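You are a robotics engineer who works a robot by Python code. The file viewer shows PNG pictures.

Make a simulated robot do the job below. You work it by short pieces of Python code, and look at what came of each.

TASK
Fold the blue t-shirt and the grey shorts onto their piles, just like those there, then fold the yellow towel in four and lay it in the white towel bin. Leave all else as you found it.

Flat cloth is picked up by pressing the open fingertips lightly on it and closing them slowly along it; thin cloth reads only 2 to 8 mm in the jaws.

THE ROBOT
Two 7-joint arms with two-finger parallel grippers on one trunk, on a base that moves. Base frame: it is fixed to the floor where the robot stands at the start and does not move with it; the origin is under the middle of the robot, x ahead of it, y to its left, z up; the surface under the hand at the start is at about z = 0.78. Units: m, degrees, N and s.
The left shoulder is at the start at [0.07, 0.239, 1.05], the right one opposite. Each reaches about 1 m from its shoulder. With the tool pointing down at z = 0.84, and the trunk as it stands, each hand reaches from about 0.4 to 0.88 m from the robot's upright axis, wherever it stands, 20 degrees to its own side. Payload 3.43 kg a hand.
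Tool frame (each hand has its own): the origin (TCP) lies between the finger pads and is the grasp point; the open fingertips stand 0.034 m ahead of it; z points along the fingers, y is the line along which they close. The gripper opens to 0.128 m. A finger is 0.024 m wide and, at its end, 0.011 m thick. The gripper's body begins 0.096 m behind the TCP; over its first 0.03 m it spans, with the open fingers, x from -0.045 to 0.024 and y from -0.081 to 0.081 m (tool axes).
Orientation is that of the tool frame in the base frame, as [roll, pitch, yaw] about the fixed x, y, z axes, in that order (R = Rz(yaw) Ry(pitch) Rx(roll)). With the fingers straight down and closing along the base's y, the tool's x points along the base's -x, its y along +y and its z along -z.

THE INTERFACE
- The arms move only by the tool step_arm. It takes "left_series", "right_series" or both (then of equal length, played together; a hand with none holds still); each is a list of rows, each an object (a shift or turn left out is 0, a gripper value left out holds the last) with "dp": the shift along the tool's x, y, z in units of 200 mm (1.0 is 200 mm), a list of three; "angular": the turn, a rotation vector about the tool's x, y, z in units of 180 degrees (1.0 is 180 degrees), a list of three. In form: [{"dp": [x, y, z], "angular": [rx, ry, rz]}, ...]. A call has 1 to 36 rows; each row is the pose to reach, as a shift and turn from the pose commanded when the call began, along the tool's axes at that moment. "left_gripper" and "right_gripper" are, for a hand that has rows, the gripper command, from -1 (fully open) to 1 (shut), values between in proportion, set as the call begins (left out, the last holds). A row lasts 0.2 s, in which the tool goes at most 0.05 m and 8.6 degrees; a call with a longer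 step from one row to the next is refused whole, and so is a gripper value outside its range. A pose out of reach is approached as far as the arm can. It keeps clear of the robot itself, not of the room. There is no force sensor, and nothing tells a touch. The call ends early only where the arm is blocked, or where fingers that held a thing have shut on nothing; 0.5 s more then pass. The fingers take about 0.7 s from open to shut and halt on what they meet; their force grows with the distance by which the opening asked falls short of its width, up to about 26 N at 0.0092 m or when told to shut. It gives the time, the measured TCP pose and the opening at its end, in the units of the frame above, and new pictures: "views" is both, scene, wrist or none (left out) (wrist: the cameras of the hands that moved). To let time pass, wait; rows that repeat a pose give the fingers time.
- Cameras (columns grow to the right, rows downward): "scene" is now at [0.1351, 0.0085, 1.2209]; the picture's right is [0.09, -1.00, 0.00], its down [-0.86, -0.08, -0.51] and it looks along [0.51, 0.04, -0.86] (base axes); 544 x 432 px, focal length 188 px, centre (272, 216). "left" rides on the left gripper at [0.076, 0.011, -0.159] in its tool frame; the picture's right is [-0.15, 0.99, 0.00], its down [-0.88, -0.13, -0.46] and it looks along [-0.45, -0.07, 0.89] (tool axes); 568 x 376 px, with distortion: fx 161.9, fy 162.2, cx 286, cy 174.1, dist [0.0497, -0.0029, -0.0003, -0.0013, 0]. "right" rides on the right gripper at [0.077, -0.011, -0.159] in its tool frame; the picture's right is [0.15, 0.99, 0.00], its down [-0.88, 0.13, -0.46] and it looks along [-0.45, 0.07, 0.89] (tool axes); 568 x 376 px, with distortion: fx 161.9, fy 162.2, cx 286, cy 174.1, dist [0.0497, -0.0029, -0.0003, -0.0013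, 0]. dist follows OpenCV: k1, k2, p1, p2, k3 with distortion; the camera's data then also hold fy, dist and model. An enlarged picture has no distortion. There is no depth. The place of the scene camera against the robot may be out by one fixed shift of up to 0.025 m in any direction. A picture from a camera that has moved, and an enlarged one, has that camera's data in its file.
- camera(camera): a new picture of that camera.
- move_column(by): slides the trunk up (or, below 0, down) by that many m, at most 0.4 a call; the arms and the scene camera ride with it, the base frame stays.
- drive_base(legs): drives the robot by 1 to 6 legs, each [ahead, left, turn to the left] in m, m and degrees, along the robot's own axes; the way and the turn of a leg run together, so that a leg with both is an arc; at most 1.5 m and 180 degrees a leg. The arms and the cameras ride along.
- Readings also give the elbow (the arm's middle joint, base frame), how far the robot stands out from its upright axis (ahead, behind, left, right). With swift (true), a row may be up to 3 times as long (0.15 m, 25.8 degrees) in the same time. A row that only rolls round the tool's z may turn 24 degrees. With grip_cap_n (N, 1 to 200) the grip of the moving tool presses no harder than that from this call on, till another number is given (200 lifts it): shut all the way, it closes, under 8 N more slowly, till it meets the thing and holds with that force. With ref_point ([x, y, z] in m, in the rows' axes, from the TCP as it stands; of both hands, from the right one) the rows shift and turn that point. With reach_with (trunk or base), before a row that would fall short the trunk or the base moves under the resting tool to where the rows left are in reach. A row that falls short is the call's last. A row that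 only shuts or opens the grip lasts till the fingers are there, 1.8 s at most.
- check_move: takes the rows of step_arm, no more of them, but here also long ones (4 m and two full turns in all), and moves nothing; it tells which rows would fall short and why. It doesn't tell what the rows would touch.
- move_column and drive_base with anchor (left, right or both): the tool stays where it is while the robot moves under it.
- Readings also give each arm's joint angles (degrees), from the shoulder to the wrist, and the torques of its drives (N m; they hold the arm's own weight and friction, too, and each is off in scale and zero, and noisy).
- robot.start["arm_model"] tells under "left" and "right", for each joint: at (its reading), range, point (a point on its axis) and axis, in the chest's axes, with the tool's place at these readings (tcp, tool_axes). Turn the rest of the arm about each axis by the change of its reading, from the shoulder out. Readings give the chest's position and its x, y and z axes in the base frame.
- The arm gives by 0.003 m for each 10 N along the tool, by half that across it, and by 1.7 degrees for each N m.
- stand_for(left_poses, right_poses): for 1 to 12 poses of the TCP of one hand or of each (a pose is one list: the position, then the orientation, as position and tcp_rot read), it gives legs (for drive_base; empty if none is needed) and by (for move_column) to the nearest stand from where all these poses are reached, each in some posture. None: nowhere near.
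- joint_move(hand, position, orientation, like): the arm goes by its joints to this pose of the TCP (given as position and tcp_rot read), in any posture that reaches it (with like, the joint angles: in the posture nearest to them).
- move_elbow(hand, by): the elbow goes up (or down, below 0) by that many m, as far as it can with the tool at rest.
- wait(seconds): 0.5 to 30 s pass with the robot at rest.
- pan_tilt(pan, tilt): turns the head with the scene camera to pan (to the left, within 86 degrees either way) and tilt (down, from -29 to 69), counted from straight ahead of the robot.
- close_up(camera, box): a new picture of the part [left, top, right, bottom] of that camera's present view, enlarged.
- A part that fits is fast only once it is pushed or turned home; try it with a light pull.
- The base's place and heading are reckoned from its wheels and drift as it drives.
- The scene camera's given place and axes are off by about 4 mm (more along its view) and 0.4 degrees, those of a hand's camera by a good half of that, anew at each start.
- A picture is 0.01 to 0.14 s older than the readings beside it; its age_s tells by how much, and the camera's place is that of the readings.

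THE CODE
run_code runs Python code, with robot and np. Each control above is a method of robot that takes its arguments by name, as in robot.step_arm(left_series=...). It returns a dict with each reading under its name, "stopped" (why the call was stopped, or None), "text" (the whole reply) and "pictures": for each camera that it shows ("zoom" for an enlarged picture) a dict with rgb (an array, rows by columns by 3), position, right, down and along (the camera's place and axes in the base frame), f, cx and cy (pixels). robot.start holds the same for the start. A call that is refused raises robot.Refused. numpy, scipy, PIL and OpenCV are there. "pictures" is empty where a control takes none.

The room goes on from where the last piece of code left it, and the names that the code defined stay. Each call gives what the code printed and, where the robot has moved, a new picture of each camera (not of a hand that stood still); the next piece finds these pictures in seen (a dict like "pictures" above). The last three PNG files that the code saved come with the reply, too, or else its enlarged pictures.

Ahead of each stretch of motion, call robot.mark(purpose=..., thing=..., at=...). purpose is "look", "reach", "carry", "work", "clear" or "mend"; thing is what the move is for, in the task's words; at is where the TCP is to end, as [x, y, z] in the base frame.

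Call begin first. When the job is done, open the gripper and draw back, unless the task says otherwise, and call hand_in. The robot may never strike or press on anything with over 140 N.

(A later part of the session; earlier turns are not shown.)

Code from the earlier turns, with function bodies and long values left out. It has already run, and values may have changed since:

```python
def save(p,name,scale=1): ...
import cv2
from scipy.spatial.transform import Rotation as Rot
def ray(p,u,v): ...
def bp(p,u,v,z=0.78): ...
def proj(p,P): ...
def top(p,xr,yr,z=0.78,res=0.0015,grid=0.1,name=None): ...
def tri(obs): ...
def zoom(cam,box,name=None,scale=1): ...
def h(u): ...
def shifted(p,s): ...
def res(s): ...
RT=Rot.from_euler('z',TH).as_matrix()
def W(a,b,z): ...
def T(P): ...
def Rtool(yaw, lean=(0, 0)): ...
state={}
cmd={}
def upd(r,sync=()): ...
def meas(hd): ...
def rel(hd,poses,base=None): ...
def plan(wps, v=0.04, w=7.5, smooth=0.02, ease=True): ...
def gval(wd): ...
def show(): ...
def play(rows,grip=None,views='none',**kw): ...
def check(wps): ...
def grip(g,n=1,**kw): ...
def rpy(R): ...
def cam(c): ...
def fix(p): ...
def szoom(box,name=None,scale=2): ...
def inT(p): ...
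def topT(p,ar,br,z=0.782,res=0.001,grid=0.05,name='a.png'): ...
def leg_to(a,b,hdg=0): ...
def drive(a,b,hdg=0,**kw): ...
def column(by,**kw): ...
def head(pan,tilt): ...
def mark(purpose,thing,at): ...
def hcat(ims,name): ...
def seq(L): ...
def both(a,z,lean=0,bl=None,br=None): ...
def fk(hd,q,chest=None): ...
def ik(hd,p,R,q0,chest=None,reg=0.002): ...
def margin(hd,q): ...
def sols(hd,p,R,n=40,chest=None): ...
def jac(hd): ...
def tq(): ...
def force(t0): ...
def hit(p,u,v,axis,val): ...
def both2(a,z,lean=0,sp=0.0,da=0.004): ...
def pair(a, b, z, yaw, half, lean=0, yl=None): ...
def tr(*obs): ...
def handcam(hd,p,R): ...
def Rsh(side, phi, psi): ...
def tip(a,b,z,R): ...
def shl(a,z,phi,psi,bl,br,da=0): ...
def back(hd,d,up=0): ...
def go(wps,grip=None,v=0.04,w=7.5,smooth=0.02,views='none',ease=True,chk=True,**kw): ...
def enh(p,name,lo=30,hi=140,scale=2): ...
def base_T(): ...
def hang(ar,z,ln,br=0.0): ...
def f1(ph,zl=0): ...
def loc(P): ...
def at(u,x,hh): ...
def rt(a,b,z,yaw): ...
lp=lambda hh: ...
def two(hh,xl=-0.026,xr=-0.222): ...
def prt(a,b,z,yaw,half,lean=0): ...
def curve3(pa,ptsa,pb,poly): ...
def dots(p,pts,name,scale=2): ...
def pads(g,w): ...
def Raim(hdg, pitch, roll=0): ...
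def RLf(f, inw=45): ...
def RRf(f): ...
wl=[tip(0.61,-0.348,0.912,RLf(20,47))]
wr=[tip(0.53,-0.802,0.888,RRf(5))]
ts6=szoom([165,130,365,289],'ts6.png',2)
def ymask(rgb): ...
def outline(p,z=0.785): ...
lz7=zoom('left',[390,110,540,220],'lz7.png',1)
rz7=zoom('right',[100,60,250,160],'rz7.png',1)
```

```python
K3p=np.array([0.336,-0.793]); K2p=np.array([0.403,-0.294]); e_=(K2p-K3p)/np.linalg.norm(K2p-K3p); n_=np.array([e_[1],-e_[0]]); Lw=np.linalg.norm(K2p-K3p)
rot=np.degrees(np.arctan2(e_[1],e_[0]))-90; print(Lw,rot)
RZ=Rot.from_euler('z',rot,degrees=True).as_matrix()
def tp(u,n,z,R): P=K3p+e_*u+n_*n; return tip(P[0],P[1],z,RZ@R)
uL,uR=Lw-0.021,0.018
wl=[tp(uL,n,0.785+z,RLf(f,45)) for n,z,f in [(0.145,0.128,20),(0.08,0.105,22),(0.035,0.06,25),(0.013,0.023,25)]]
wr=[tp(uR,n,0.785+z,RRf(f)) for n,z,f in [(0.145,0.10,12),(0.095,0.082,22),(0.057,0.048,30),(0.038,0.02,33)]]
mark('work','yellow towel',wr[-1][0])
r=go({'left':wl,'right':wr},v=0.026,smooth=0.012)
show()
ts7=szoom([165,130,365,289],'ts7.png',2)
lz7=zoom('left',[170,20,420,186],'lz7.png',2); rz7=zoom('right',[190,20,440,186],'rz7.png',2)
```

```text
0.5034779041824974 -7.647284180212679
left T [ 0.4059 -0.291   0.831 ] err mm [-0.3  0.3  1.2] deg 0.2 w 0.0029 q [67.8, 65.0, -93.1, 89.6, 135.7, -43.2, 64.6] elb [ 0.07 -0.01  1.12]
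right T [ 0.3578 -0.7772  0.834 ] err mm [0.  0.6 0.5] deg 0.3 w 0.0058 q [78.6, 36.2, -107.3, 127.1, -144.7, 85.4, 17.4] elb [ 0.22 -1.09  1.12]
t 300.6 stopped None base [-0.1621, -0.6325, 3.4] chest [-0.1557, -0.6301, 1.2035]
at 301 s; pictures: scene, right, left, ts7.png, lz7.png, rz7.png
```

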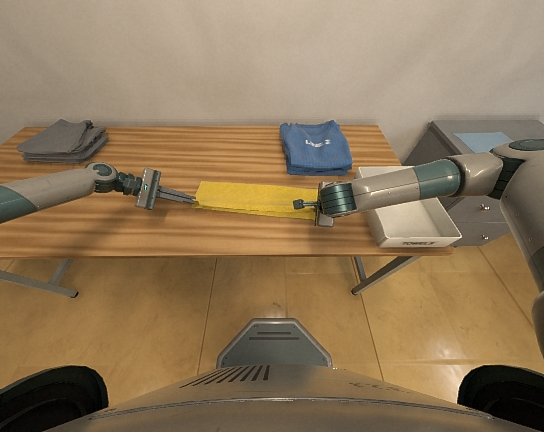

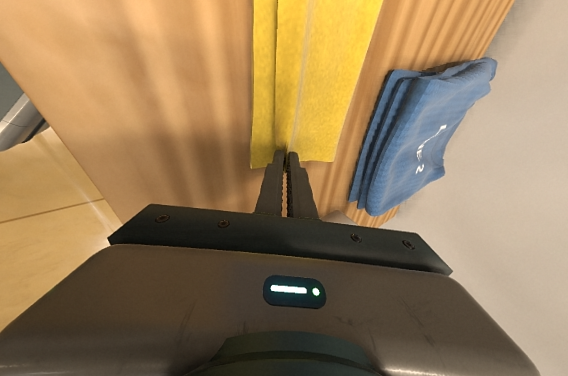

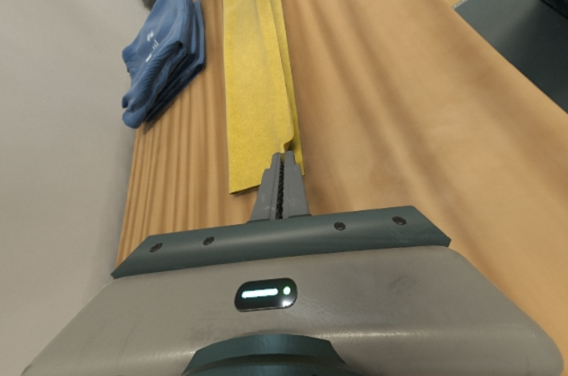

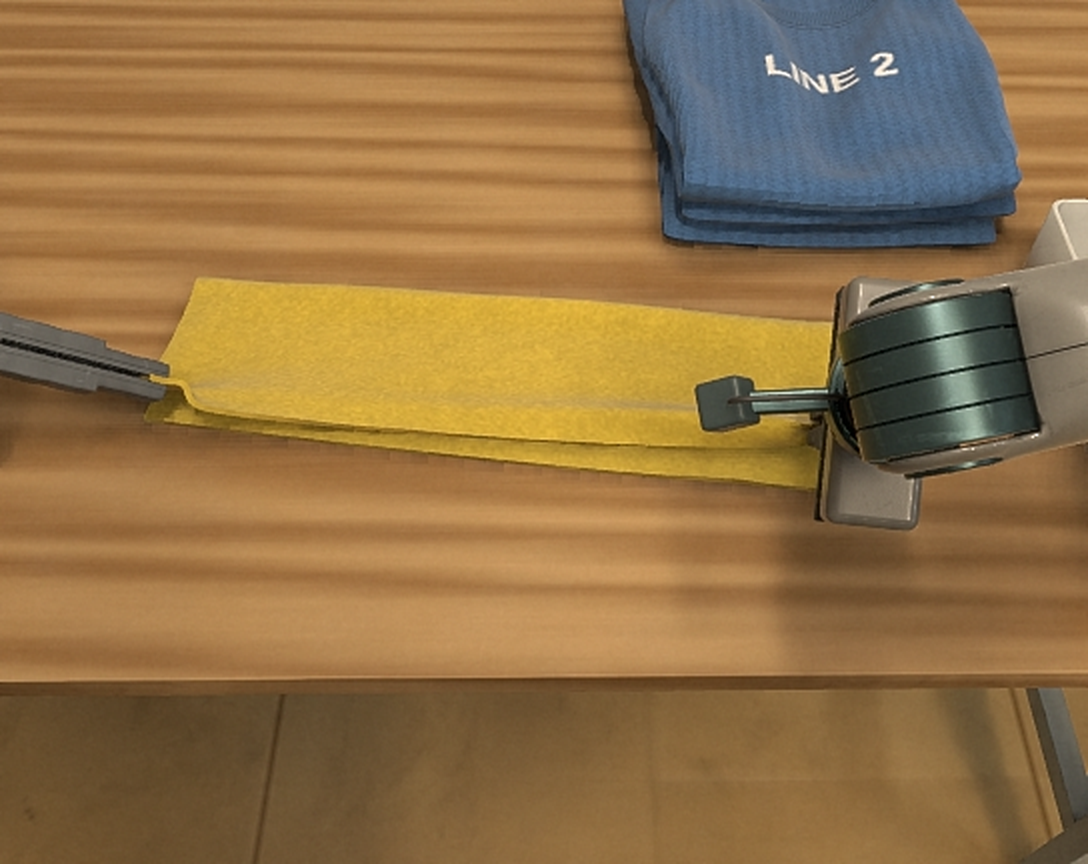

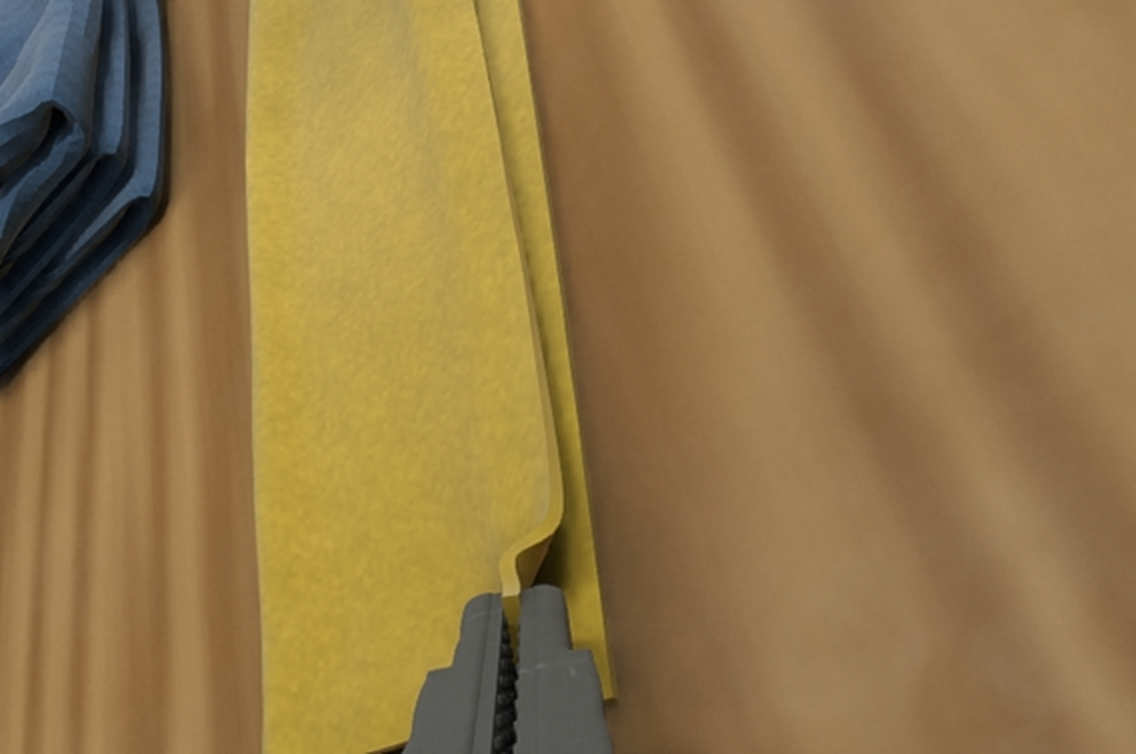

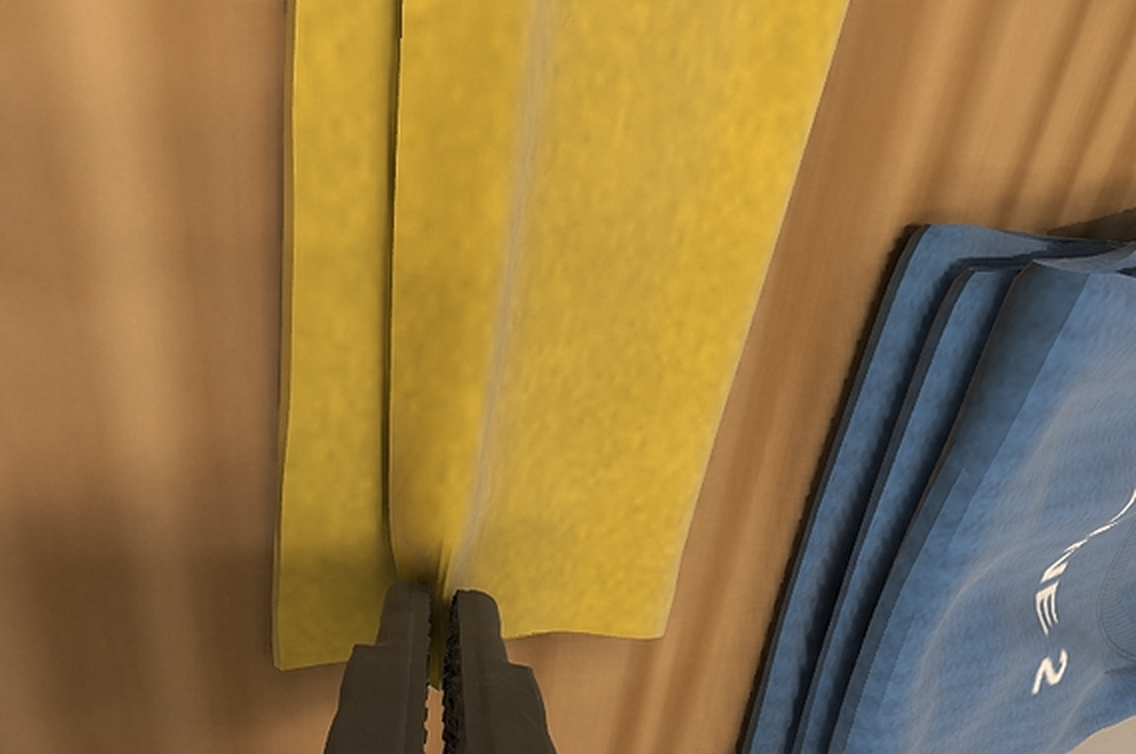

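```python
def un(P): d=np.array(P[:2])-K3p; return np.round([d@e_,d@n_,P[2]],3)
for nm,p,pts,z in [('R top edge',rz7,[(400,5),(393,250),(388,480),(395,560)],0.792),('R low edge',rz7,[(293,5),(285,350),(278,668)],0.785),('R ridge',rz7,[(540,5),(505,300),(470,540)],0.81),('R fold',rz7,[(848,5),(760,300),(665,636)],0.795),
    ('L top',lz7,[(474,5),(510,200),(545,380),(562,510)],0.797),('L low',lz7,[(521,5),(570,370),(616,698)],0.785),('L fold',lz7,[(249,5),(250,350),(264,740)],0.795),
    ('S top',ts7,[(200,410),(350,422),(500,434),(650,443),(790,447)],0.793),('S low',ts7,[(146,420),(350,443),(500,461),(650,476),(810,488)],0.785),('S fold',ts7,[(198,278),(400,287),(600,301),(820,323)],0.80)]:
    print(nm,[un(hit(p,h(u),h(v),2,z)).tolist() for u,v in pts])
E=curve3(ts7,[(200,410),(260,415),(350,422),(450,430)],lz7,[(474,5),(510,200),(545,380),(562,510)]); print([un(x).tolist() for x in E])
```

```text
R top edge [[0.146, 0.015, 0.792], [0.105, 0.019, 0.792], [0.054, 0.024, 0.792], [0.032, 0.029, 0.792]]
R low edge [[0.142, -0.005, 0.785], [0.081, -0.003, 0.785], [-0.001, 0.0, 0.785]]
R ridge [[0.149, 0.035, 0.81], [0.098, 0.038, 0.81], [0.043, 0.04, 0.81]]
R fold [[0.182, 0.146, 0.795], [0.112, 0.147, 0.795], [-0.002, 0.151, 0.795]]
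L top [[0.21, 0.012, 0.797], [0.318, 0.007, 0.797], [0.398, 0.003, 0.797], [0.445, 0.003, 0.797]]
L low [[0.207, -0.003, 0.785], [0.388, -0.001, 0.785], [0.503, -0.0, 0.785]]
L fold [[0.071, 0.148, 0.795], [0.305, 0.144, 0.795], [0.487, 0.134, 0.795]]
S top [[0.462, 0.006, 0.793], [0.352, 0.01, 0.793], [0.244, 0.013, 0.793], [0.138, 0.02, 0.793], [0.041, 0.029, 0.793]]
S low [[0.502, -0.003, 0.785], [0.351, -0.003, 0.785], [0.242, -0.004, 0.785], [0.136, -0.003, 0.785], [0.025, 0.002, 0.785]]
S fold [[0.505, 0.127, 0.8], [0.345, 0.138, 0.8], [0.189, 0.144, 0.8], [0.021, 0.144, 0.8]]
(200, 410) [ 0.393 -0.343  0.809] [562. 509.] 4.0
(260, 415) [ 0.392 -0.383  0.801] [549. 412.] 0.0
(350, 422) [ 0.387 -0.447  0.801] [521. 257.] 0.0
(450, 430) [ 0.382 -0.518  0.798] [495. 121.] 0.0
[[0.453, -0.004, 0.809], [0.414, 0.001, 0.801], [0.349, 0.004, 0.801], [0.279, 0.009, 0.798]]
at 301 s; pictures: none, as the robot has not moved
```

```python
mark('work','yellow towel',tp(uR,0.025,0.805,RRf(33))[0])
r=go({'left':[tp(uL,0.015,0.807,RLf(25,45))],'right':[tp(uR,0.024,0.806,RRf(34))]},v=0.015)
gl,gr=cmd['left'],cmd['right']
def Rv(yaw,splay):  # hands on a line (yaw: heading right -> left); fingertips lean toward each other
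    d=np.array([np.cos(np.radians(yaw)),np.sin(np.radians(yaw))]); return Rtool(yaw,tuple(-d*splay)),Rtool(yaw,tuple(d*splay))
def tq_(u,n,z,R): P=K3p+e_*u+n_*n; return tip(P[0],P[1],z,R)
RvL,RvR=Rv(180+rot,11)
wl=[(gl[0]-0.04*gl[1][:,2]+[0,0,0.005],gl[1]),tq_(0.49,0.0,0.90,Rtool(245,(18,-30))),tq_(0.38,0.0,0.91,Rtool(208,(15,-14))),tq_(0.2517,0.012,0.87,RvL)]
wr=[(gr[0]-0.045*gr[1][:,2],gr[1]),tq_(0.03,0.01,0.90,Rtool(97,(25,0))),tq_(0.14,0.08,0.91,Rtool(135,(7,0))),tq_(0.2517,0.135,0.87,RvR)]
print(check({'left':wl+[tq_(0.2517,0.024,0.785,RvL)],'right':wr+[tq_(0.2517,0.122,0.785,RvR)]}))
mark('clear','yellow towel',wr[1][0])
r=grip({'left':0.024,'right':0.034})
r=go({'left':wl[:2],'right':wr[:2]},v=[0.025,0.035],smooth=0.01)
show()
ts7=szoom([165,130,365,289],'ts7.png',2)
a=topT(ts7,(0.25,0.62),(-0.90,-0.25),z=0.789,res=0.0006,name='a.png')
```

```text
every row is in reach
left T [ 0.3909 -0.2898  0.9286] err mm [-0.2  0.9  0.7] deg 0.3 w 0.024 q [88.4, 70.6, -100.8, 110.2, 99.5, -45.8, 98.2] elb [0.04 0.01 1.19]
right T [ 0.3353 -0.7642  0.9311] err mm [-0.2  0.4  0.3] deg 0.2 w 0.0337 q [90.6, 38.1, -101.6, 132.4, -122.7, 84.0, 0.9] elb [ 0.23 -1.1   1.2 ]
t 303.7 stopped None base [-0.1621, -0.6325, 3.4] chest [-0.1559, -0.63, 1.204]
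at 304 s; pictures: scene, right, left, ts7.png, a.png
```

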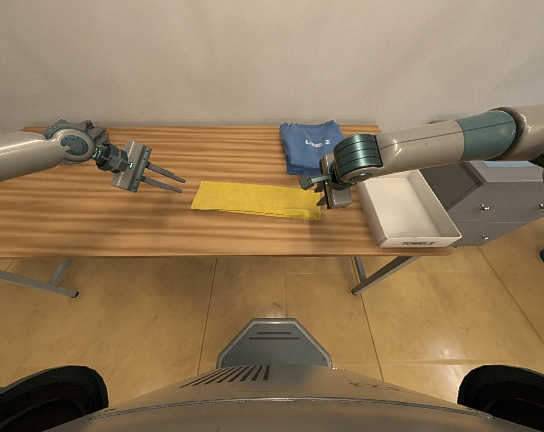

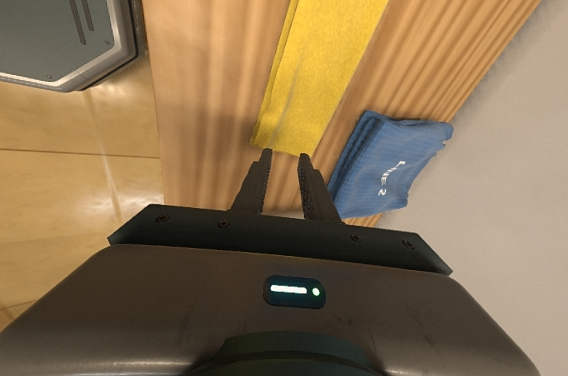

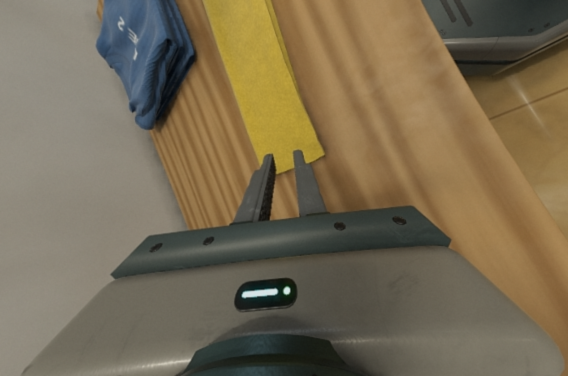

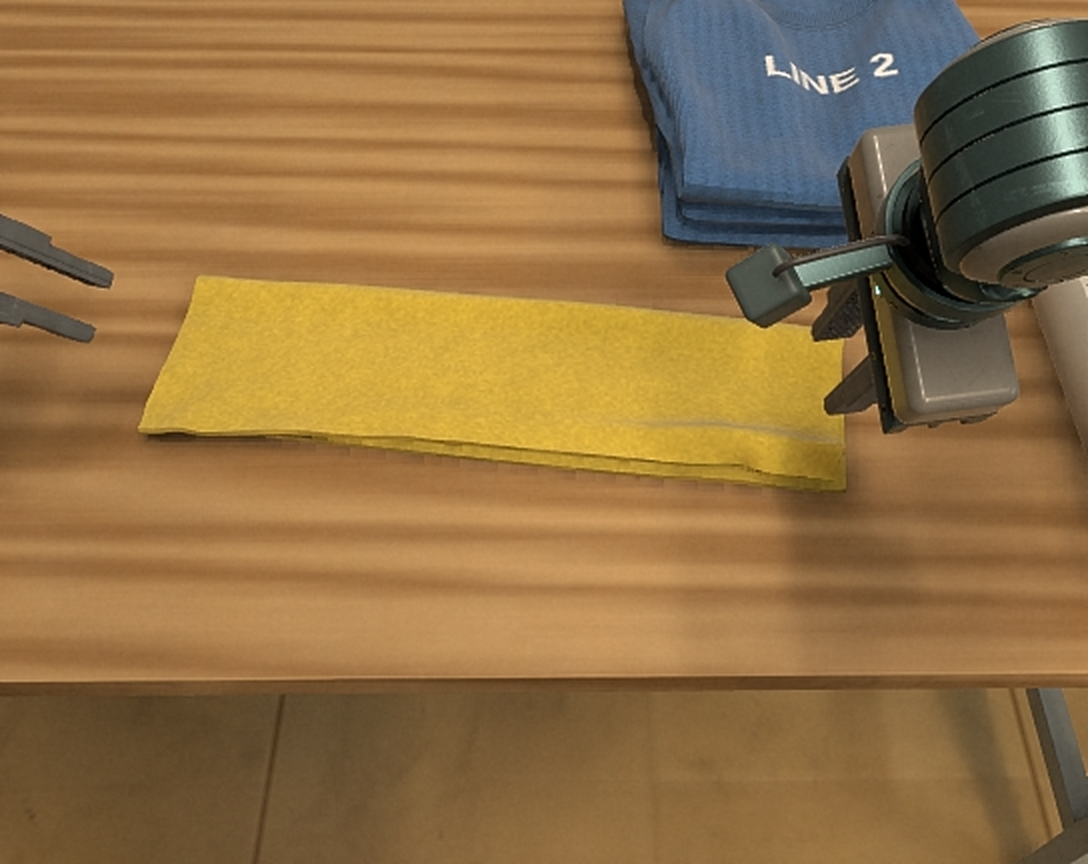

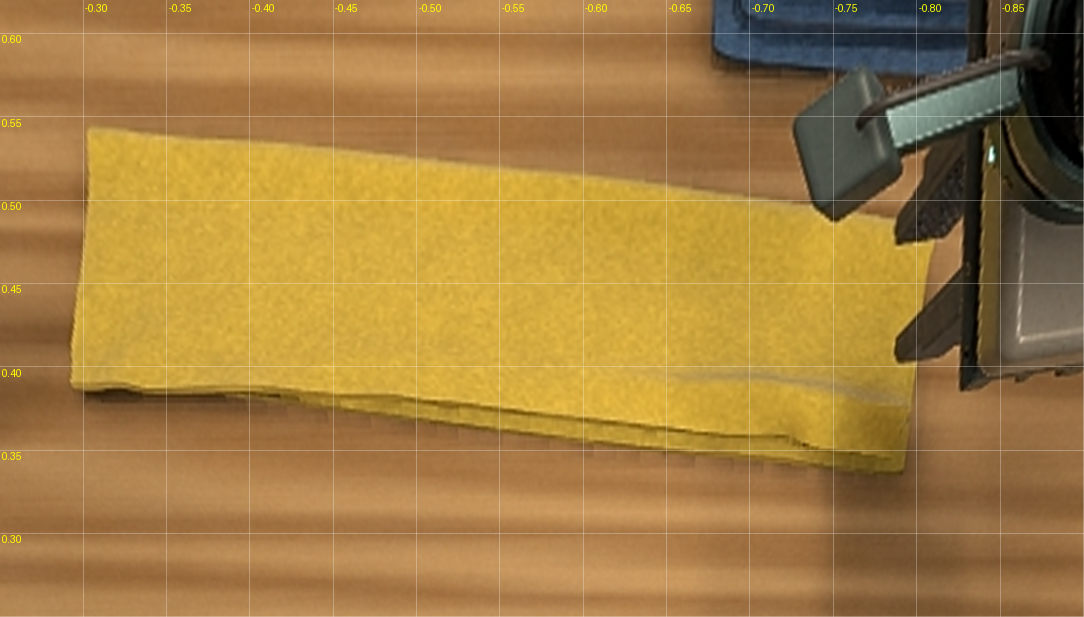

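```python
um=0.252
gl=tq_(um,0.026,0.786,RvL); gr=tq_(um,0.122,0.786,RvR)
wl2=[wl[2],tq_(um,0.016,0.845,RvL),gl]; wr2=[wr[2],tq_(um,0.132,0.845,RvR),gr]
mark('reach','yellow towel',gr[0])
r=go({'left':wl2,'right':wr2},grip={'left':0.055,'right':0.055},v=[0.04,0.04,0.02],smooth=0.012)
show()
lz7=zoom('left',[196,70,376,190],'lz7.png',2); rz7=zoom('right',[196,70,376,190],'rz7.png',2)
```

```text
left T [ 0.3881 -0.5453  0.8218] err mm [-0.8  0.5  2.4] deg 0.1 w 0.0549 q [89.6, 23.9, -113.3, 106.3, 70.6, -65.5, 81.1] elb [ 0.27 -0.23  1.19]
right T [ 0.4973 -0.5595  0.8216] err mm [0.4 0.8 2.2] deg 0.4 w 0.0546 q [80.2, -6.3, -98.0, 39.3, -82.4, 84.3, -127.4] elb [ 0.28 -0.78  1.13]
t 307.5 stopped None base [-0.1621, -0.6325, 3.4] chest [-0.1555, -0.6303, 1.2028]
at 308 s; pictures: scene, right, left, lz7.png, rz7.png
```

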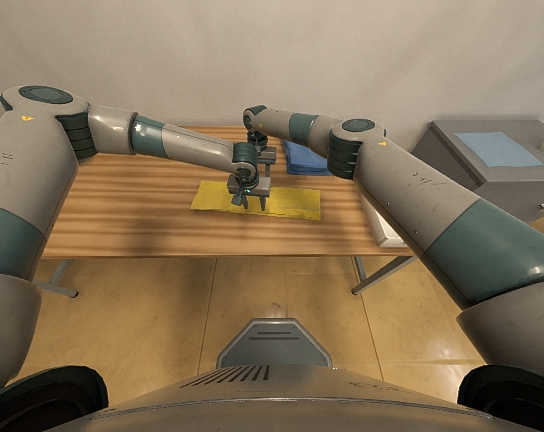

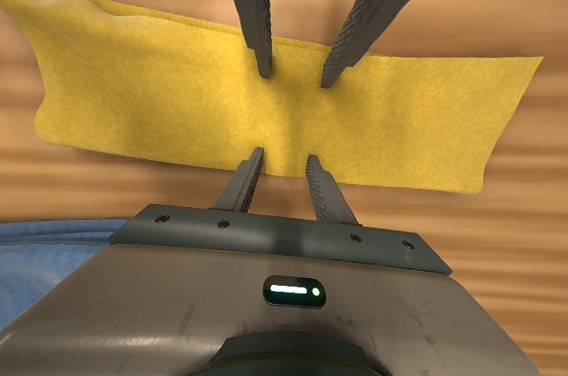

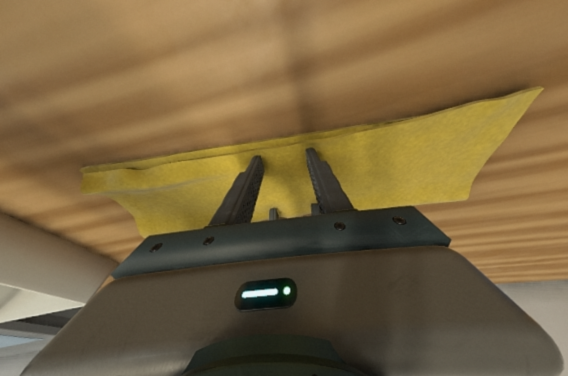

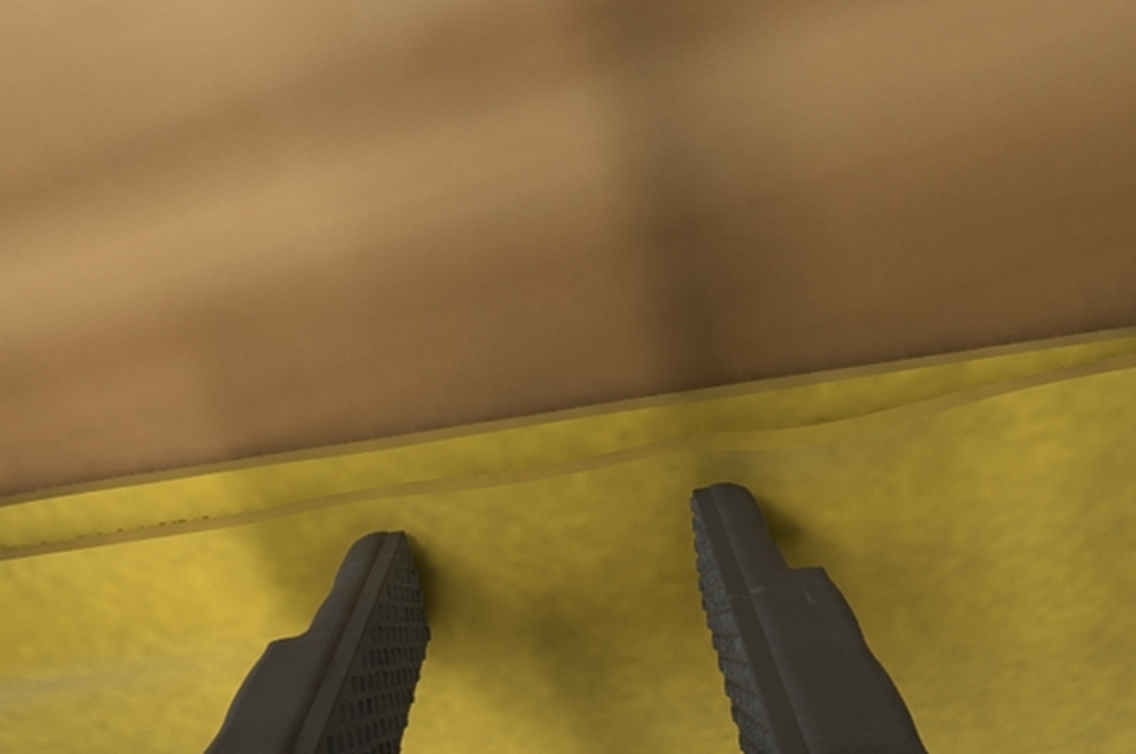

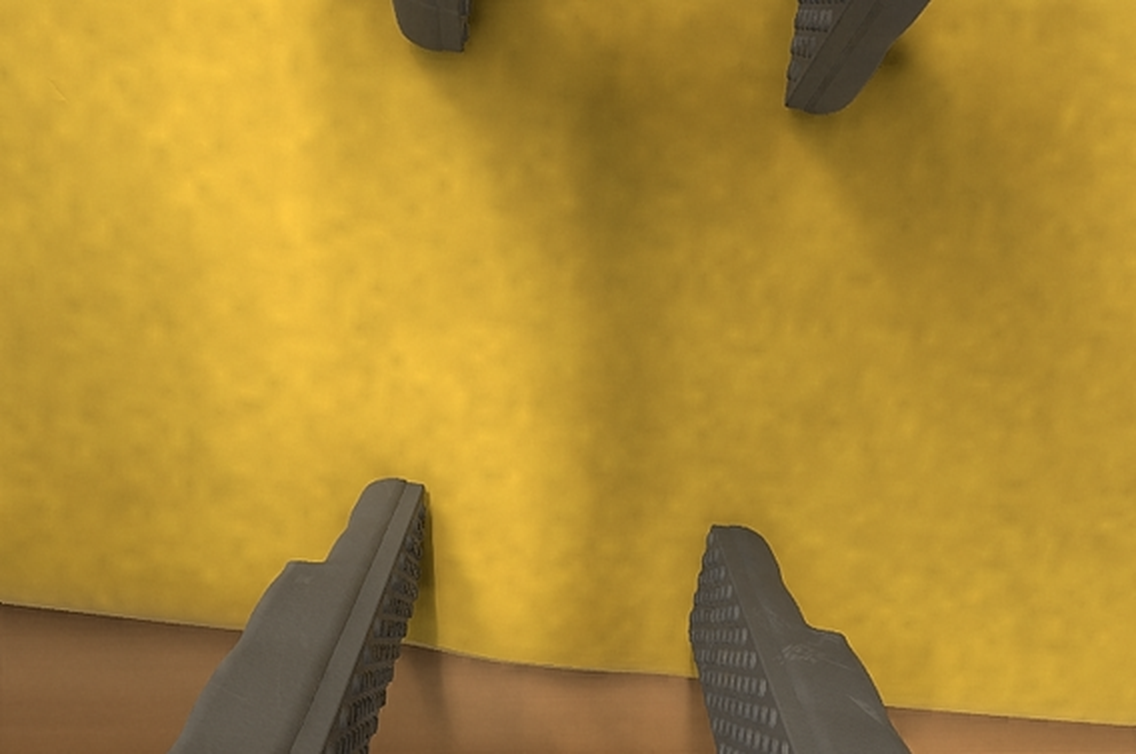

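```python
r=go({'left':[tq_(um,0.026,0.7847,RvL)],'right':[tq_(um,0.122,0.7847,RvR)]})
r=grip({'left':0,'right':0},grip_cap_n=7.5)
show()
lz7=zoom('left',[216,100,356,193],'lz7.png',2); rz7=zoom('right',[186,50,386,183],'rz7.png',2)
```

```text
left T [ 0.3891 -0.5459  0.8217] err mm [ 0.3 -0.   3.6] deg 0.5 w 0.0172 q [89.5, 24.0, -113.1, 106.3, 70.3, -65.4, 80.9] elb [ 0.27 -0.23  1.19]
right T [ 0.4974 -0.5596  0.8214] err mm [0.5 0.7 3.3] deg 0.5 w 0.0179 q [80.2, -6.5, -98.0, 39.0, -82.5, 84.4, -127.7] elb [ 0.28 -0.78  1.13]
t 312.1 stopped None base [-0.1621, -0.6325, 3.4] chest [-0.1557, -0.6304, 1.2026]
at 312 s; pictures: scene, right, left, lz7.png, rz7.png
```

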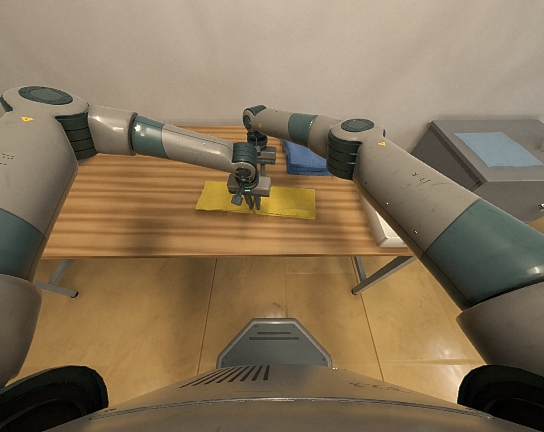

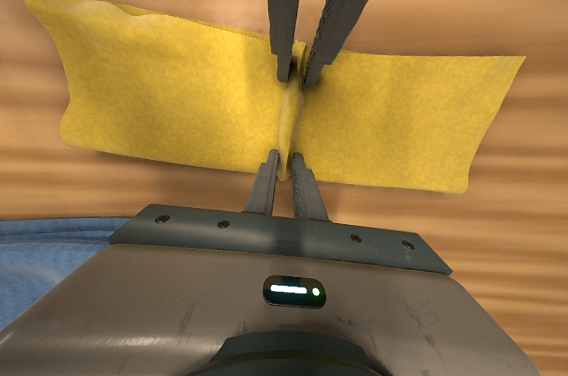

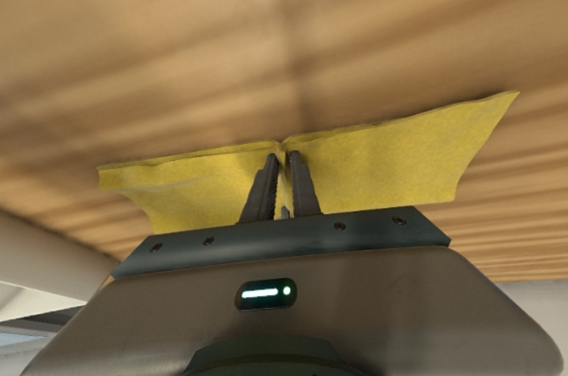

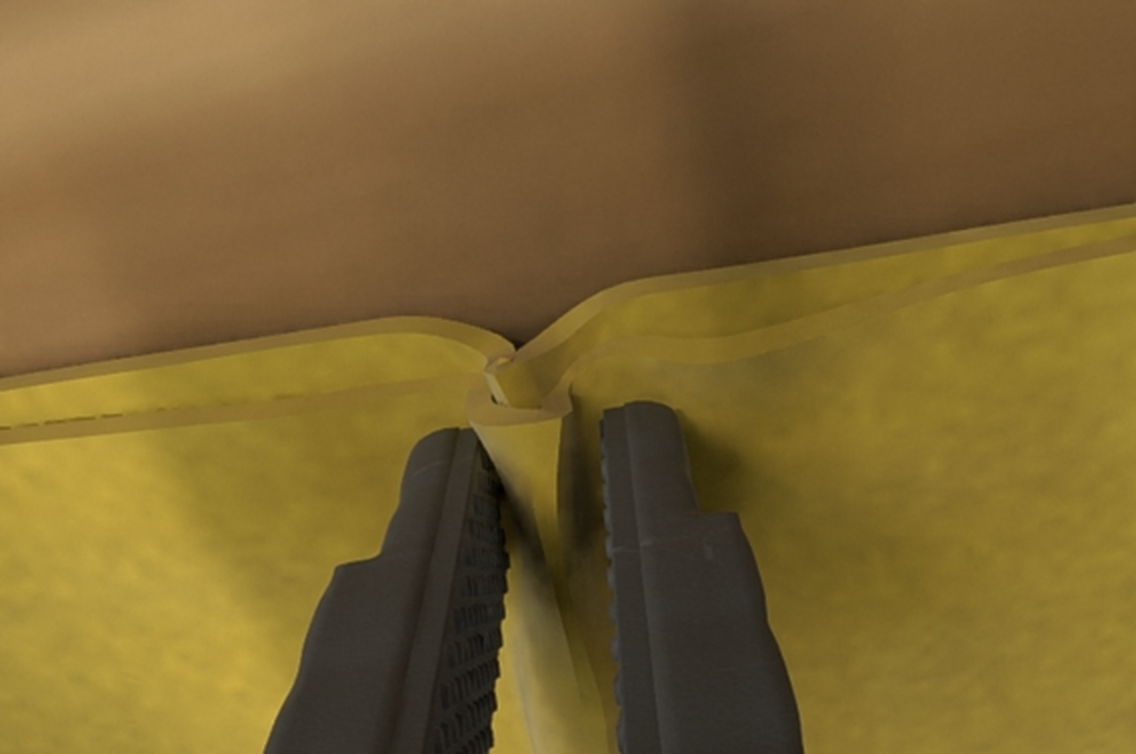

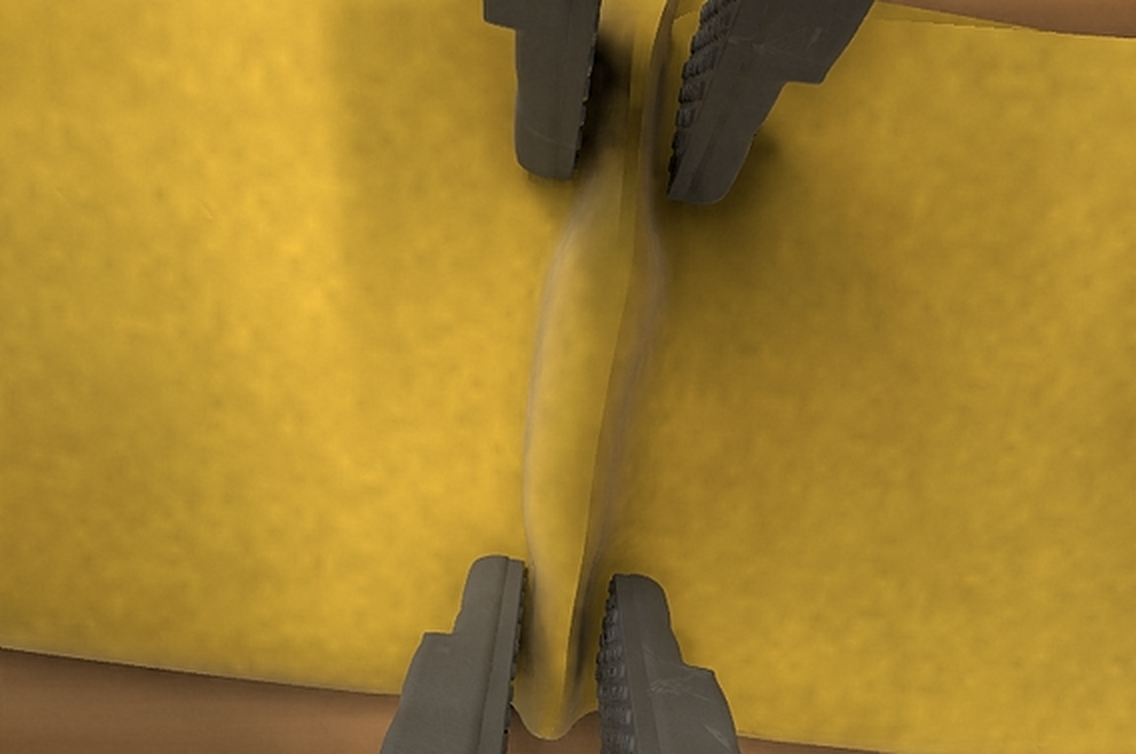

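```python
def vp(a,b,z,yaw,f=0,half=0.048,splay=11):
    # pair by fingertips, leaning toward each other, swung forward (+a) by f
    d=np.array([np.cos(np.radians(yaw)),np.sin(np.radians(yaw))]); Rl,Rr=Rv(yaw,splay)
    F=RT@Rot.from_euler('y',-f,degrees=True).as_matrix()@RT.T
    return {'left':tip(a+d[0]*half,b+d[1]*half,z,F@Rl),'right':tip(a-d[0]*half,b-d[1]*half,z,F@Rr)}
c0=K3p+e_*um+n_*0.074; y0=180+rot; print(c0,y0)
L=[vp(c0[0],c0[1],0.90,y0),vp(c0[0],c0[1],1.03,y0)]+[vp(c0[0]+(0.47-c0[0])*s,c0[1]+(-0.72-c0[1])*s,1.03+0.10*min(1,s*1.6+0.15),y0+(90-y0)*s,f=15*s) for s in (0.1,0.3,0.5,0.75,1.0)]
print(check(seq(L)))
r=grip({'left':0,'right':0},grip_cap_n=200); print(state.get('left opening'),[k for k in state if 'open' in k])
mark('work','yellow towel',L[-1]['right'][0])
r=go(seq(L),v=0.032,w=6.5)
show()
ts8=szoom([225,60,385,187],'ts8.png',2)
lz8=zoom('left',[176,60,396,206],'lz8.png',2); rz8=zoom('right',[176,40,396,186],'rz8.png',2)
```

```text
[ 0.44287659 -0.55308878] 172.3527158197873
every row is in reach
None []
left T [ 0.4612 -0.665   1.1628] err mm [-0.2  0.5  0.6] deg 0.3 w 0.0087 q [109.3, 14.3, -89.5, 86.7, 97.1, -80.9, -17.7] elb [ 0.27 -0.31  1.34]
right T [ 0.4603 -0.7739  1.1627] err mm [-1.1  0.6  0.5] deg 0.3 w 0.0087 q [111.6, 37.3, -93.0, 97.5, -79.3, 80.4, -30.5] elb [ 0.2  -1.09  1.33]
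t 319.0 stopped None base [-0.1621, -0.6325, 3.4] chest [-0.1545, -0.632, 1.2023]
at 320 s; pictures: scene, right, left, ts8.png, lz8.png, rz8.png
```

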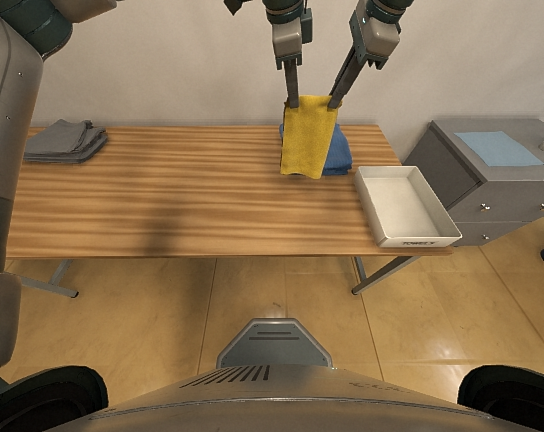

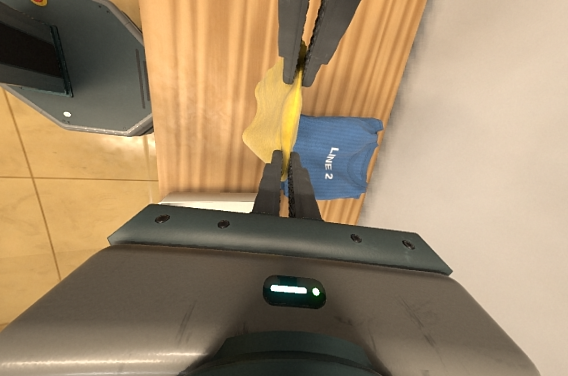

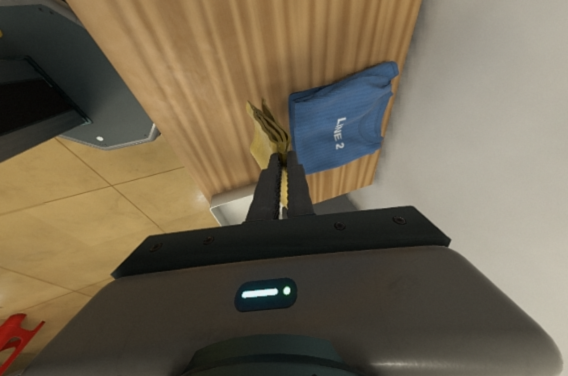

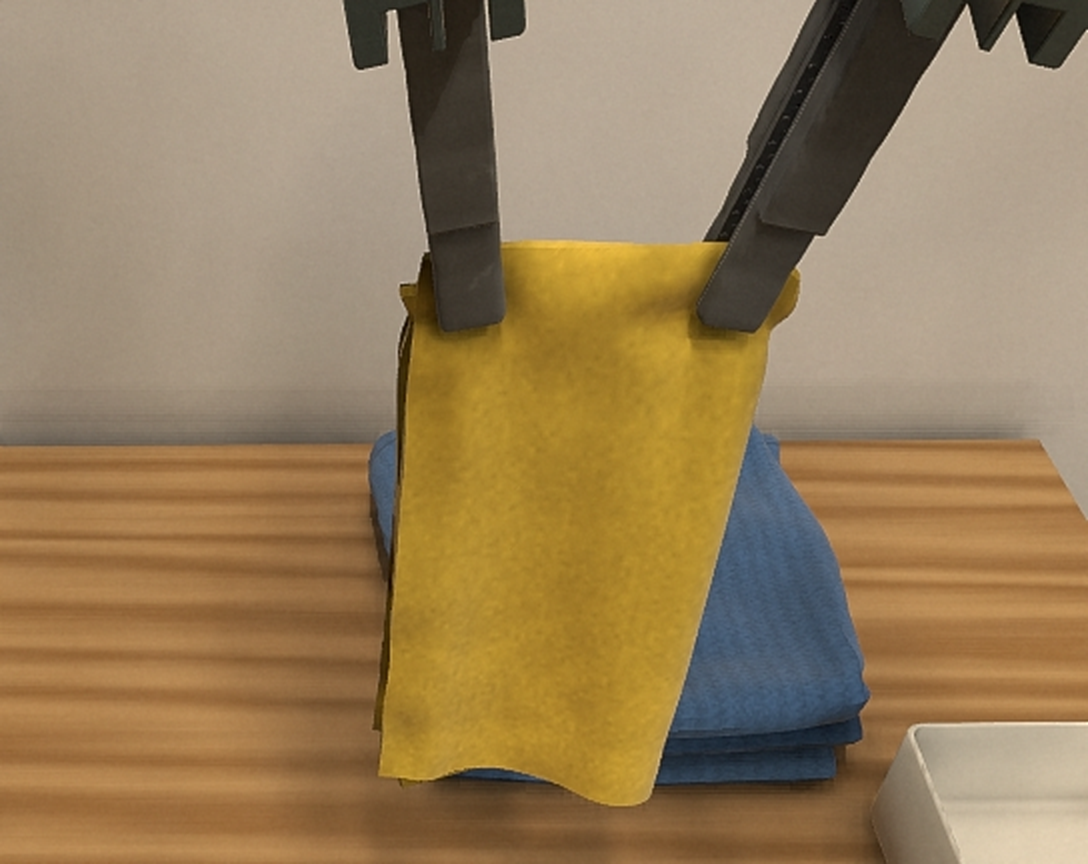

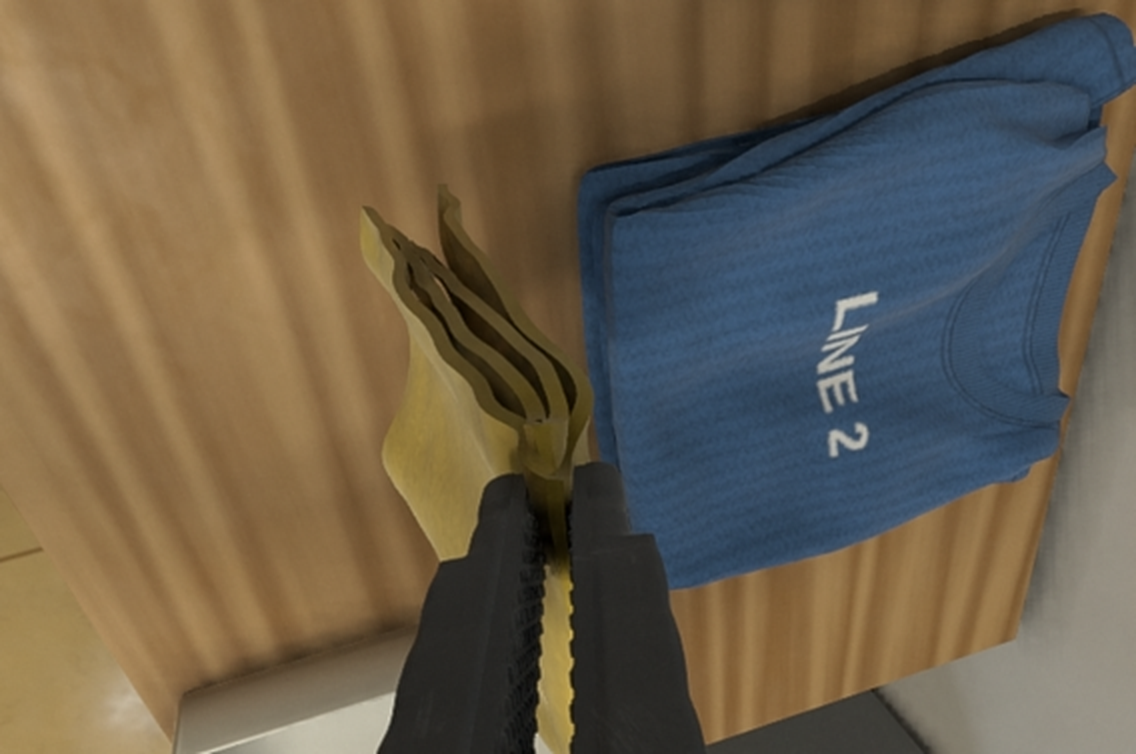

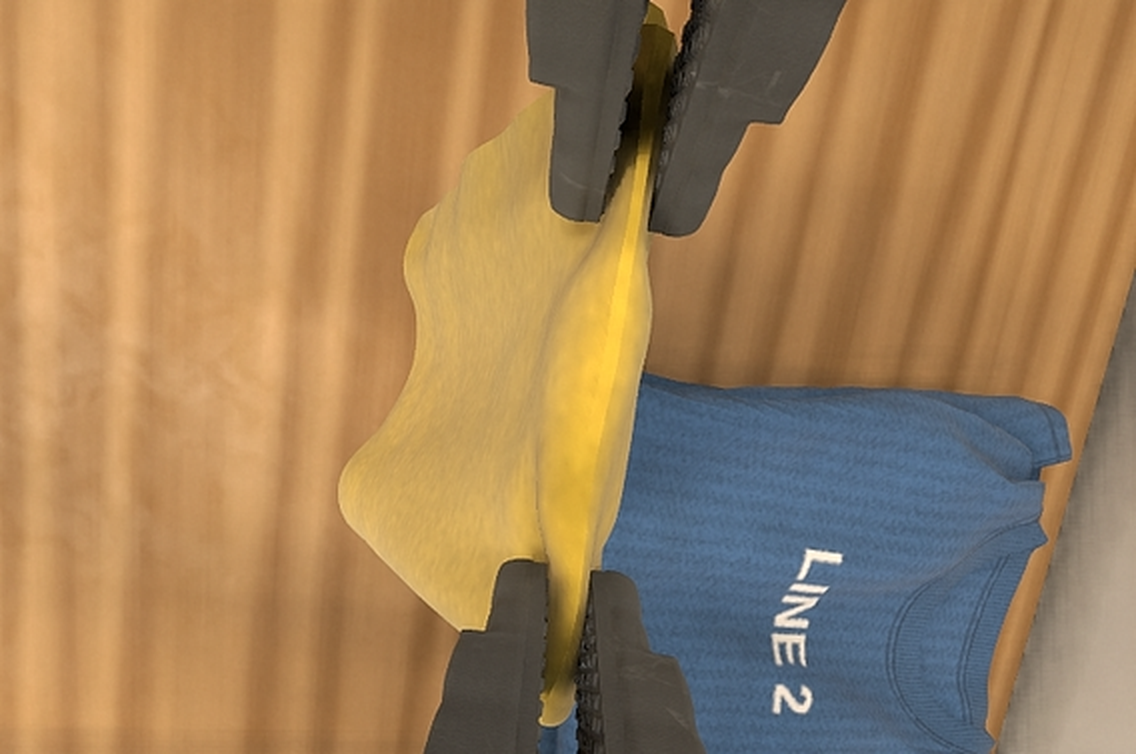

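```python
print('bottom L',tr((ts8,379,776),(lz8,364,208)),'far L',tr((ts8,374,728),(lz8,442,186)),'bulge',tr((ts8,625,805),(rz8,339,490)))
mark('carry','yellow towel',W(0.46,-1.134,1.163))
r=drive(-0.2,-0.98); show()
s4=cam('scene'); tb2=szoom([215,70,415,268],'tb2.png',2)
lz8=zoom('left',[136,40,436,240],'lz8.png',2); rz8=zoom('right',[136,20,436,220],'rz8.png',2)
```

```text
bottom L (array([ 0.45 , -0.643,  0.912]), 0.5) far L (array([ 0.484, -0.641,  0.914]), 0.3) bulge (array([ 0.423, -0.765,  0.917]), 1.2)
left T [ 0.4642 -1.0141  1.1629] err mm [0. 0. 0.] deg 0.0 w 0.0087 q [109.7, 14.3, -90.4, 86.7, 97.6, -80.5, -17.6] elb [ 0.27 -0.66  1.35]
right T [ 0.464  -1.1227  1.1631] err mm [0. 0. 0.] deg 0.0 w 0.0087 q [111.5, 37.2, -93.1, 97.6, -79.4, 80.4, -30.3] elb [ 0.21 -1.45  1.34]
t 322.5 stopped None base [-0.1347, -0.9829, 4.0] chest [-0.1291, -0.9846, 1.2039]
at 324 s; pictures: scene, right, left, tb2.png, lz8.png, rz8.png
```

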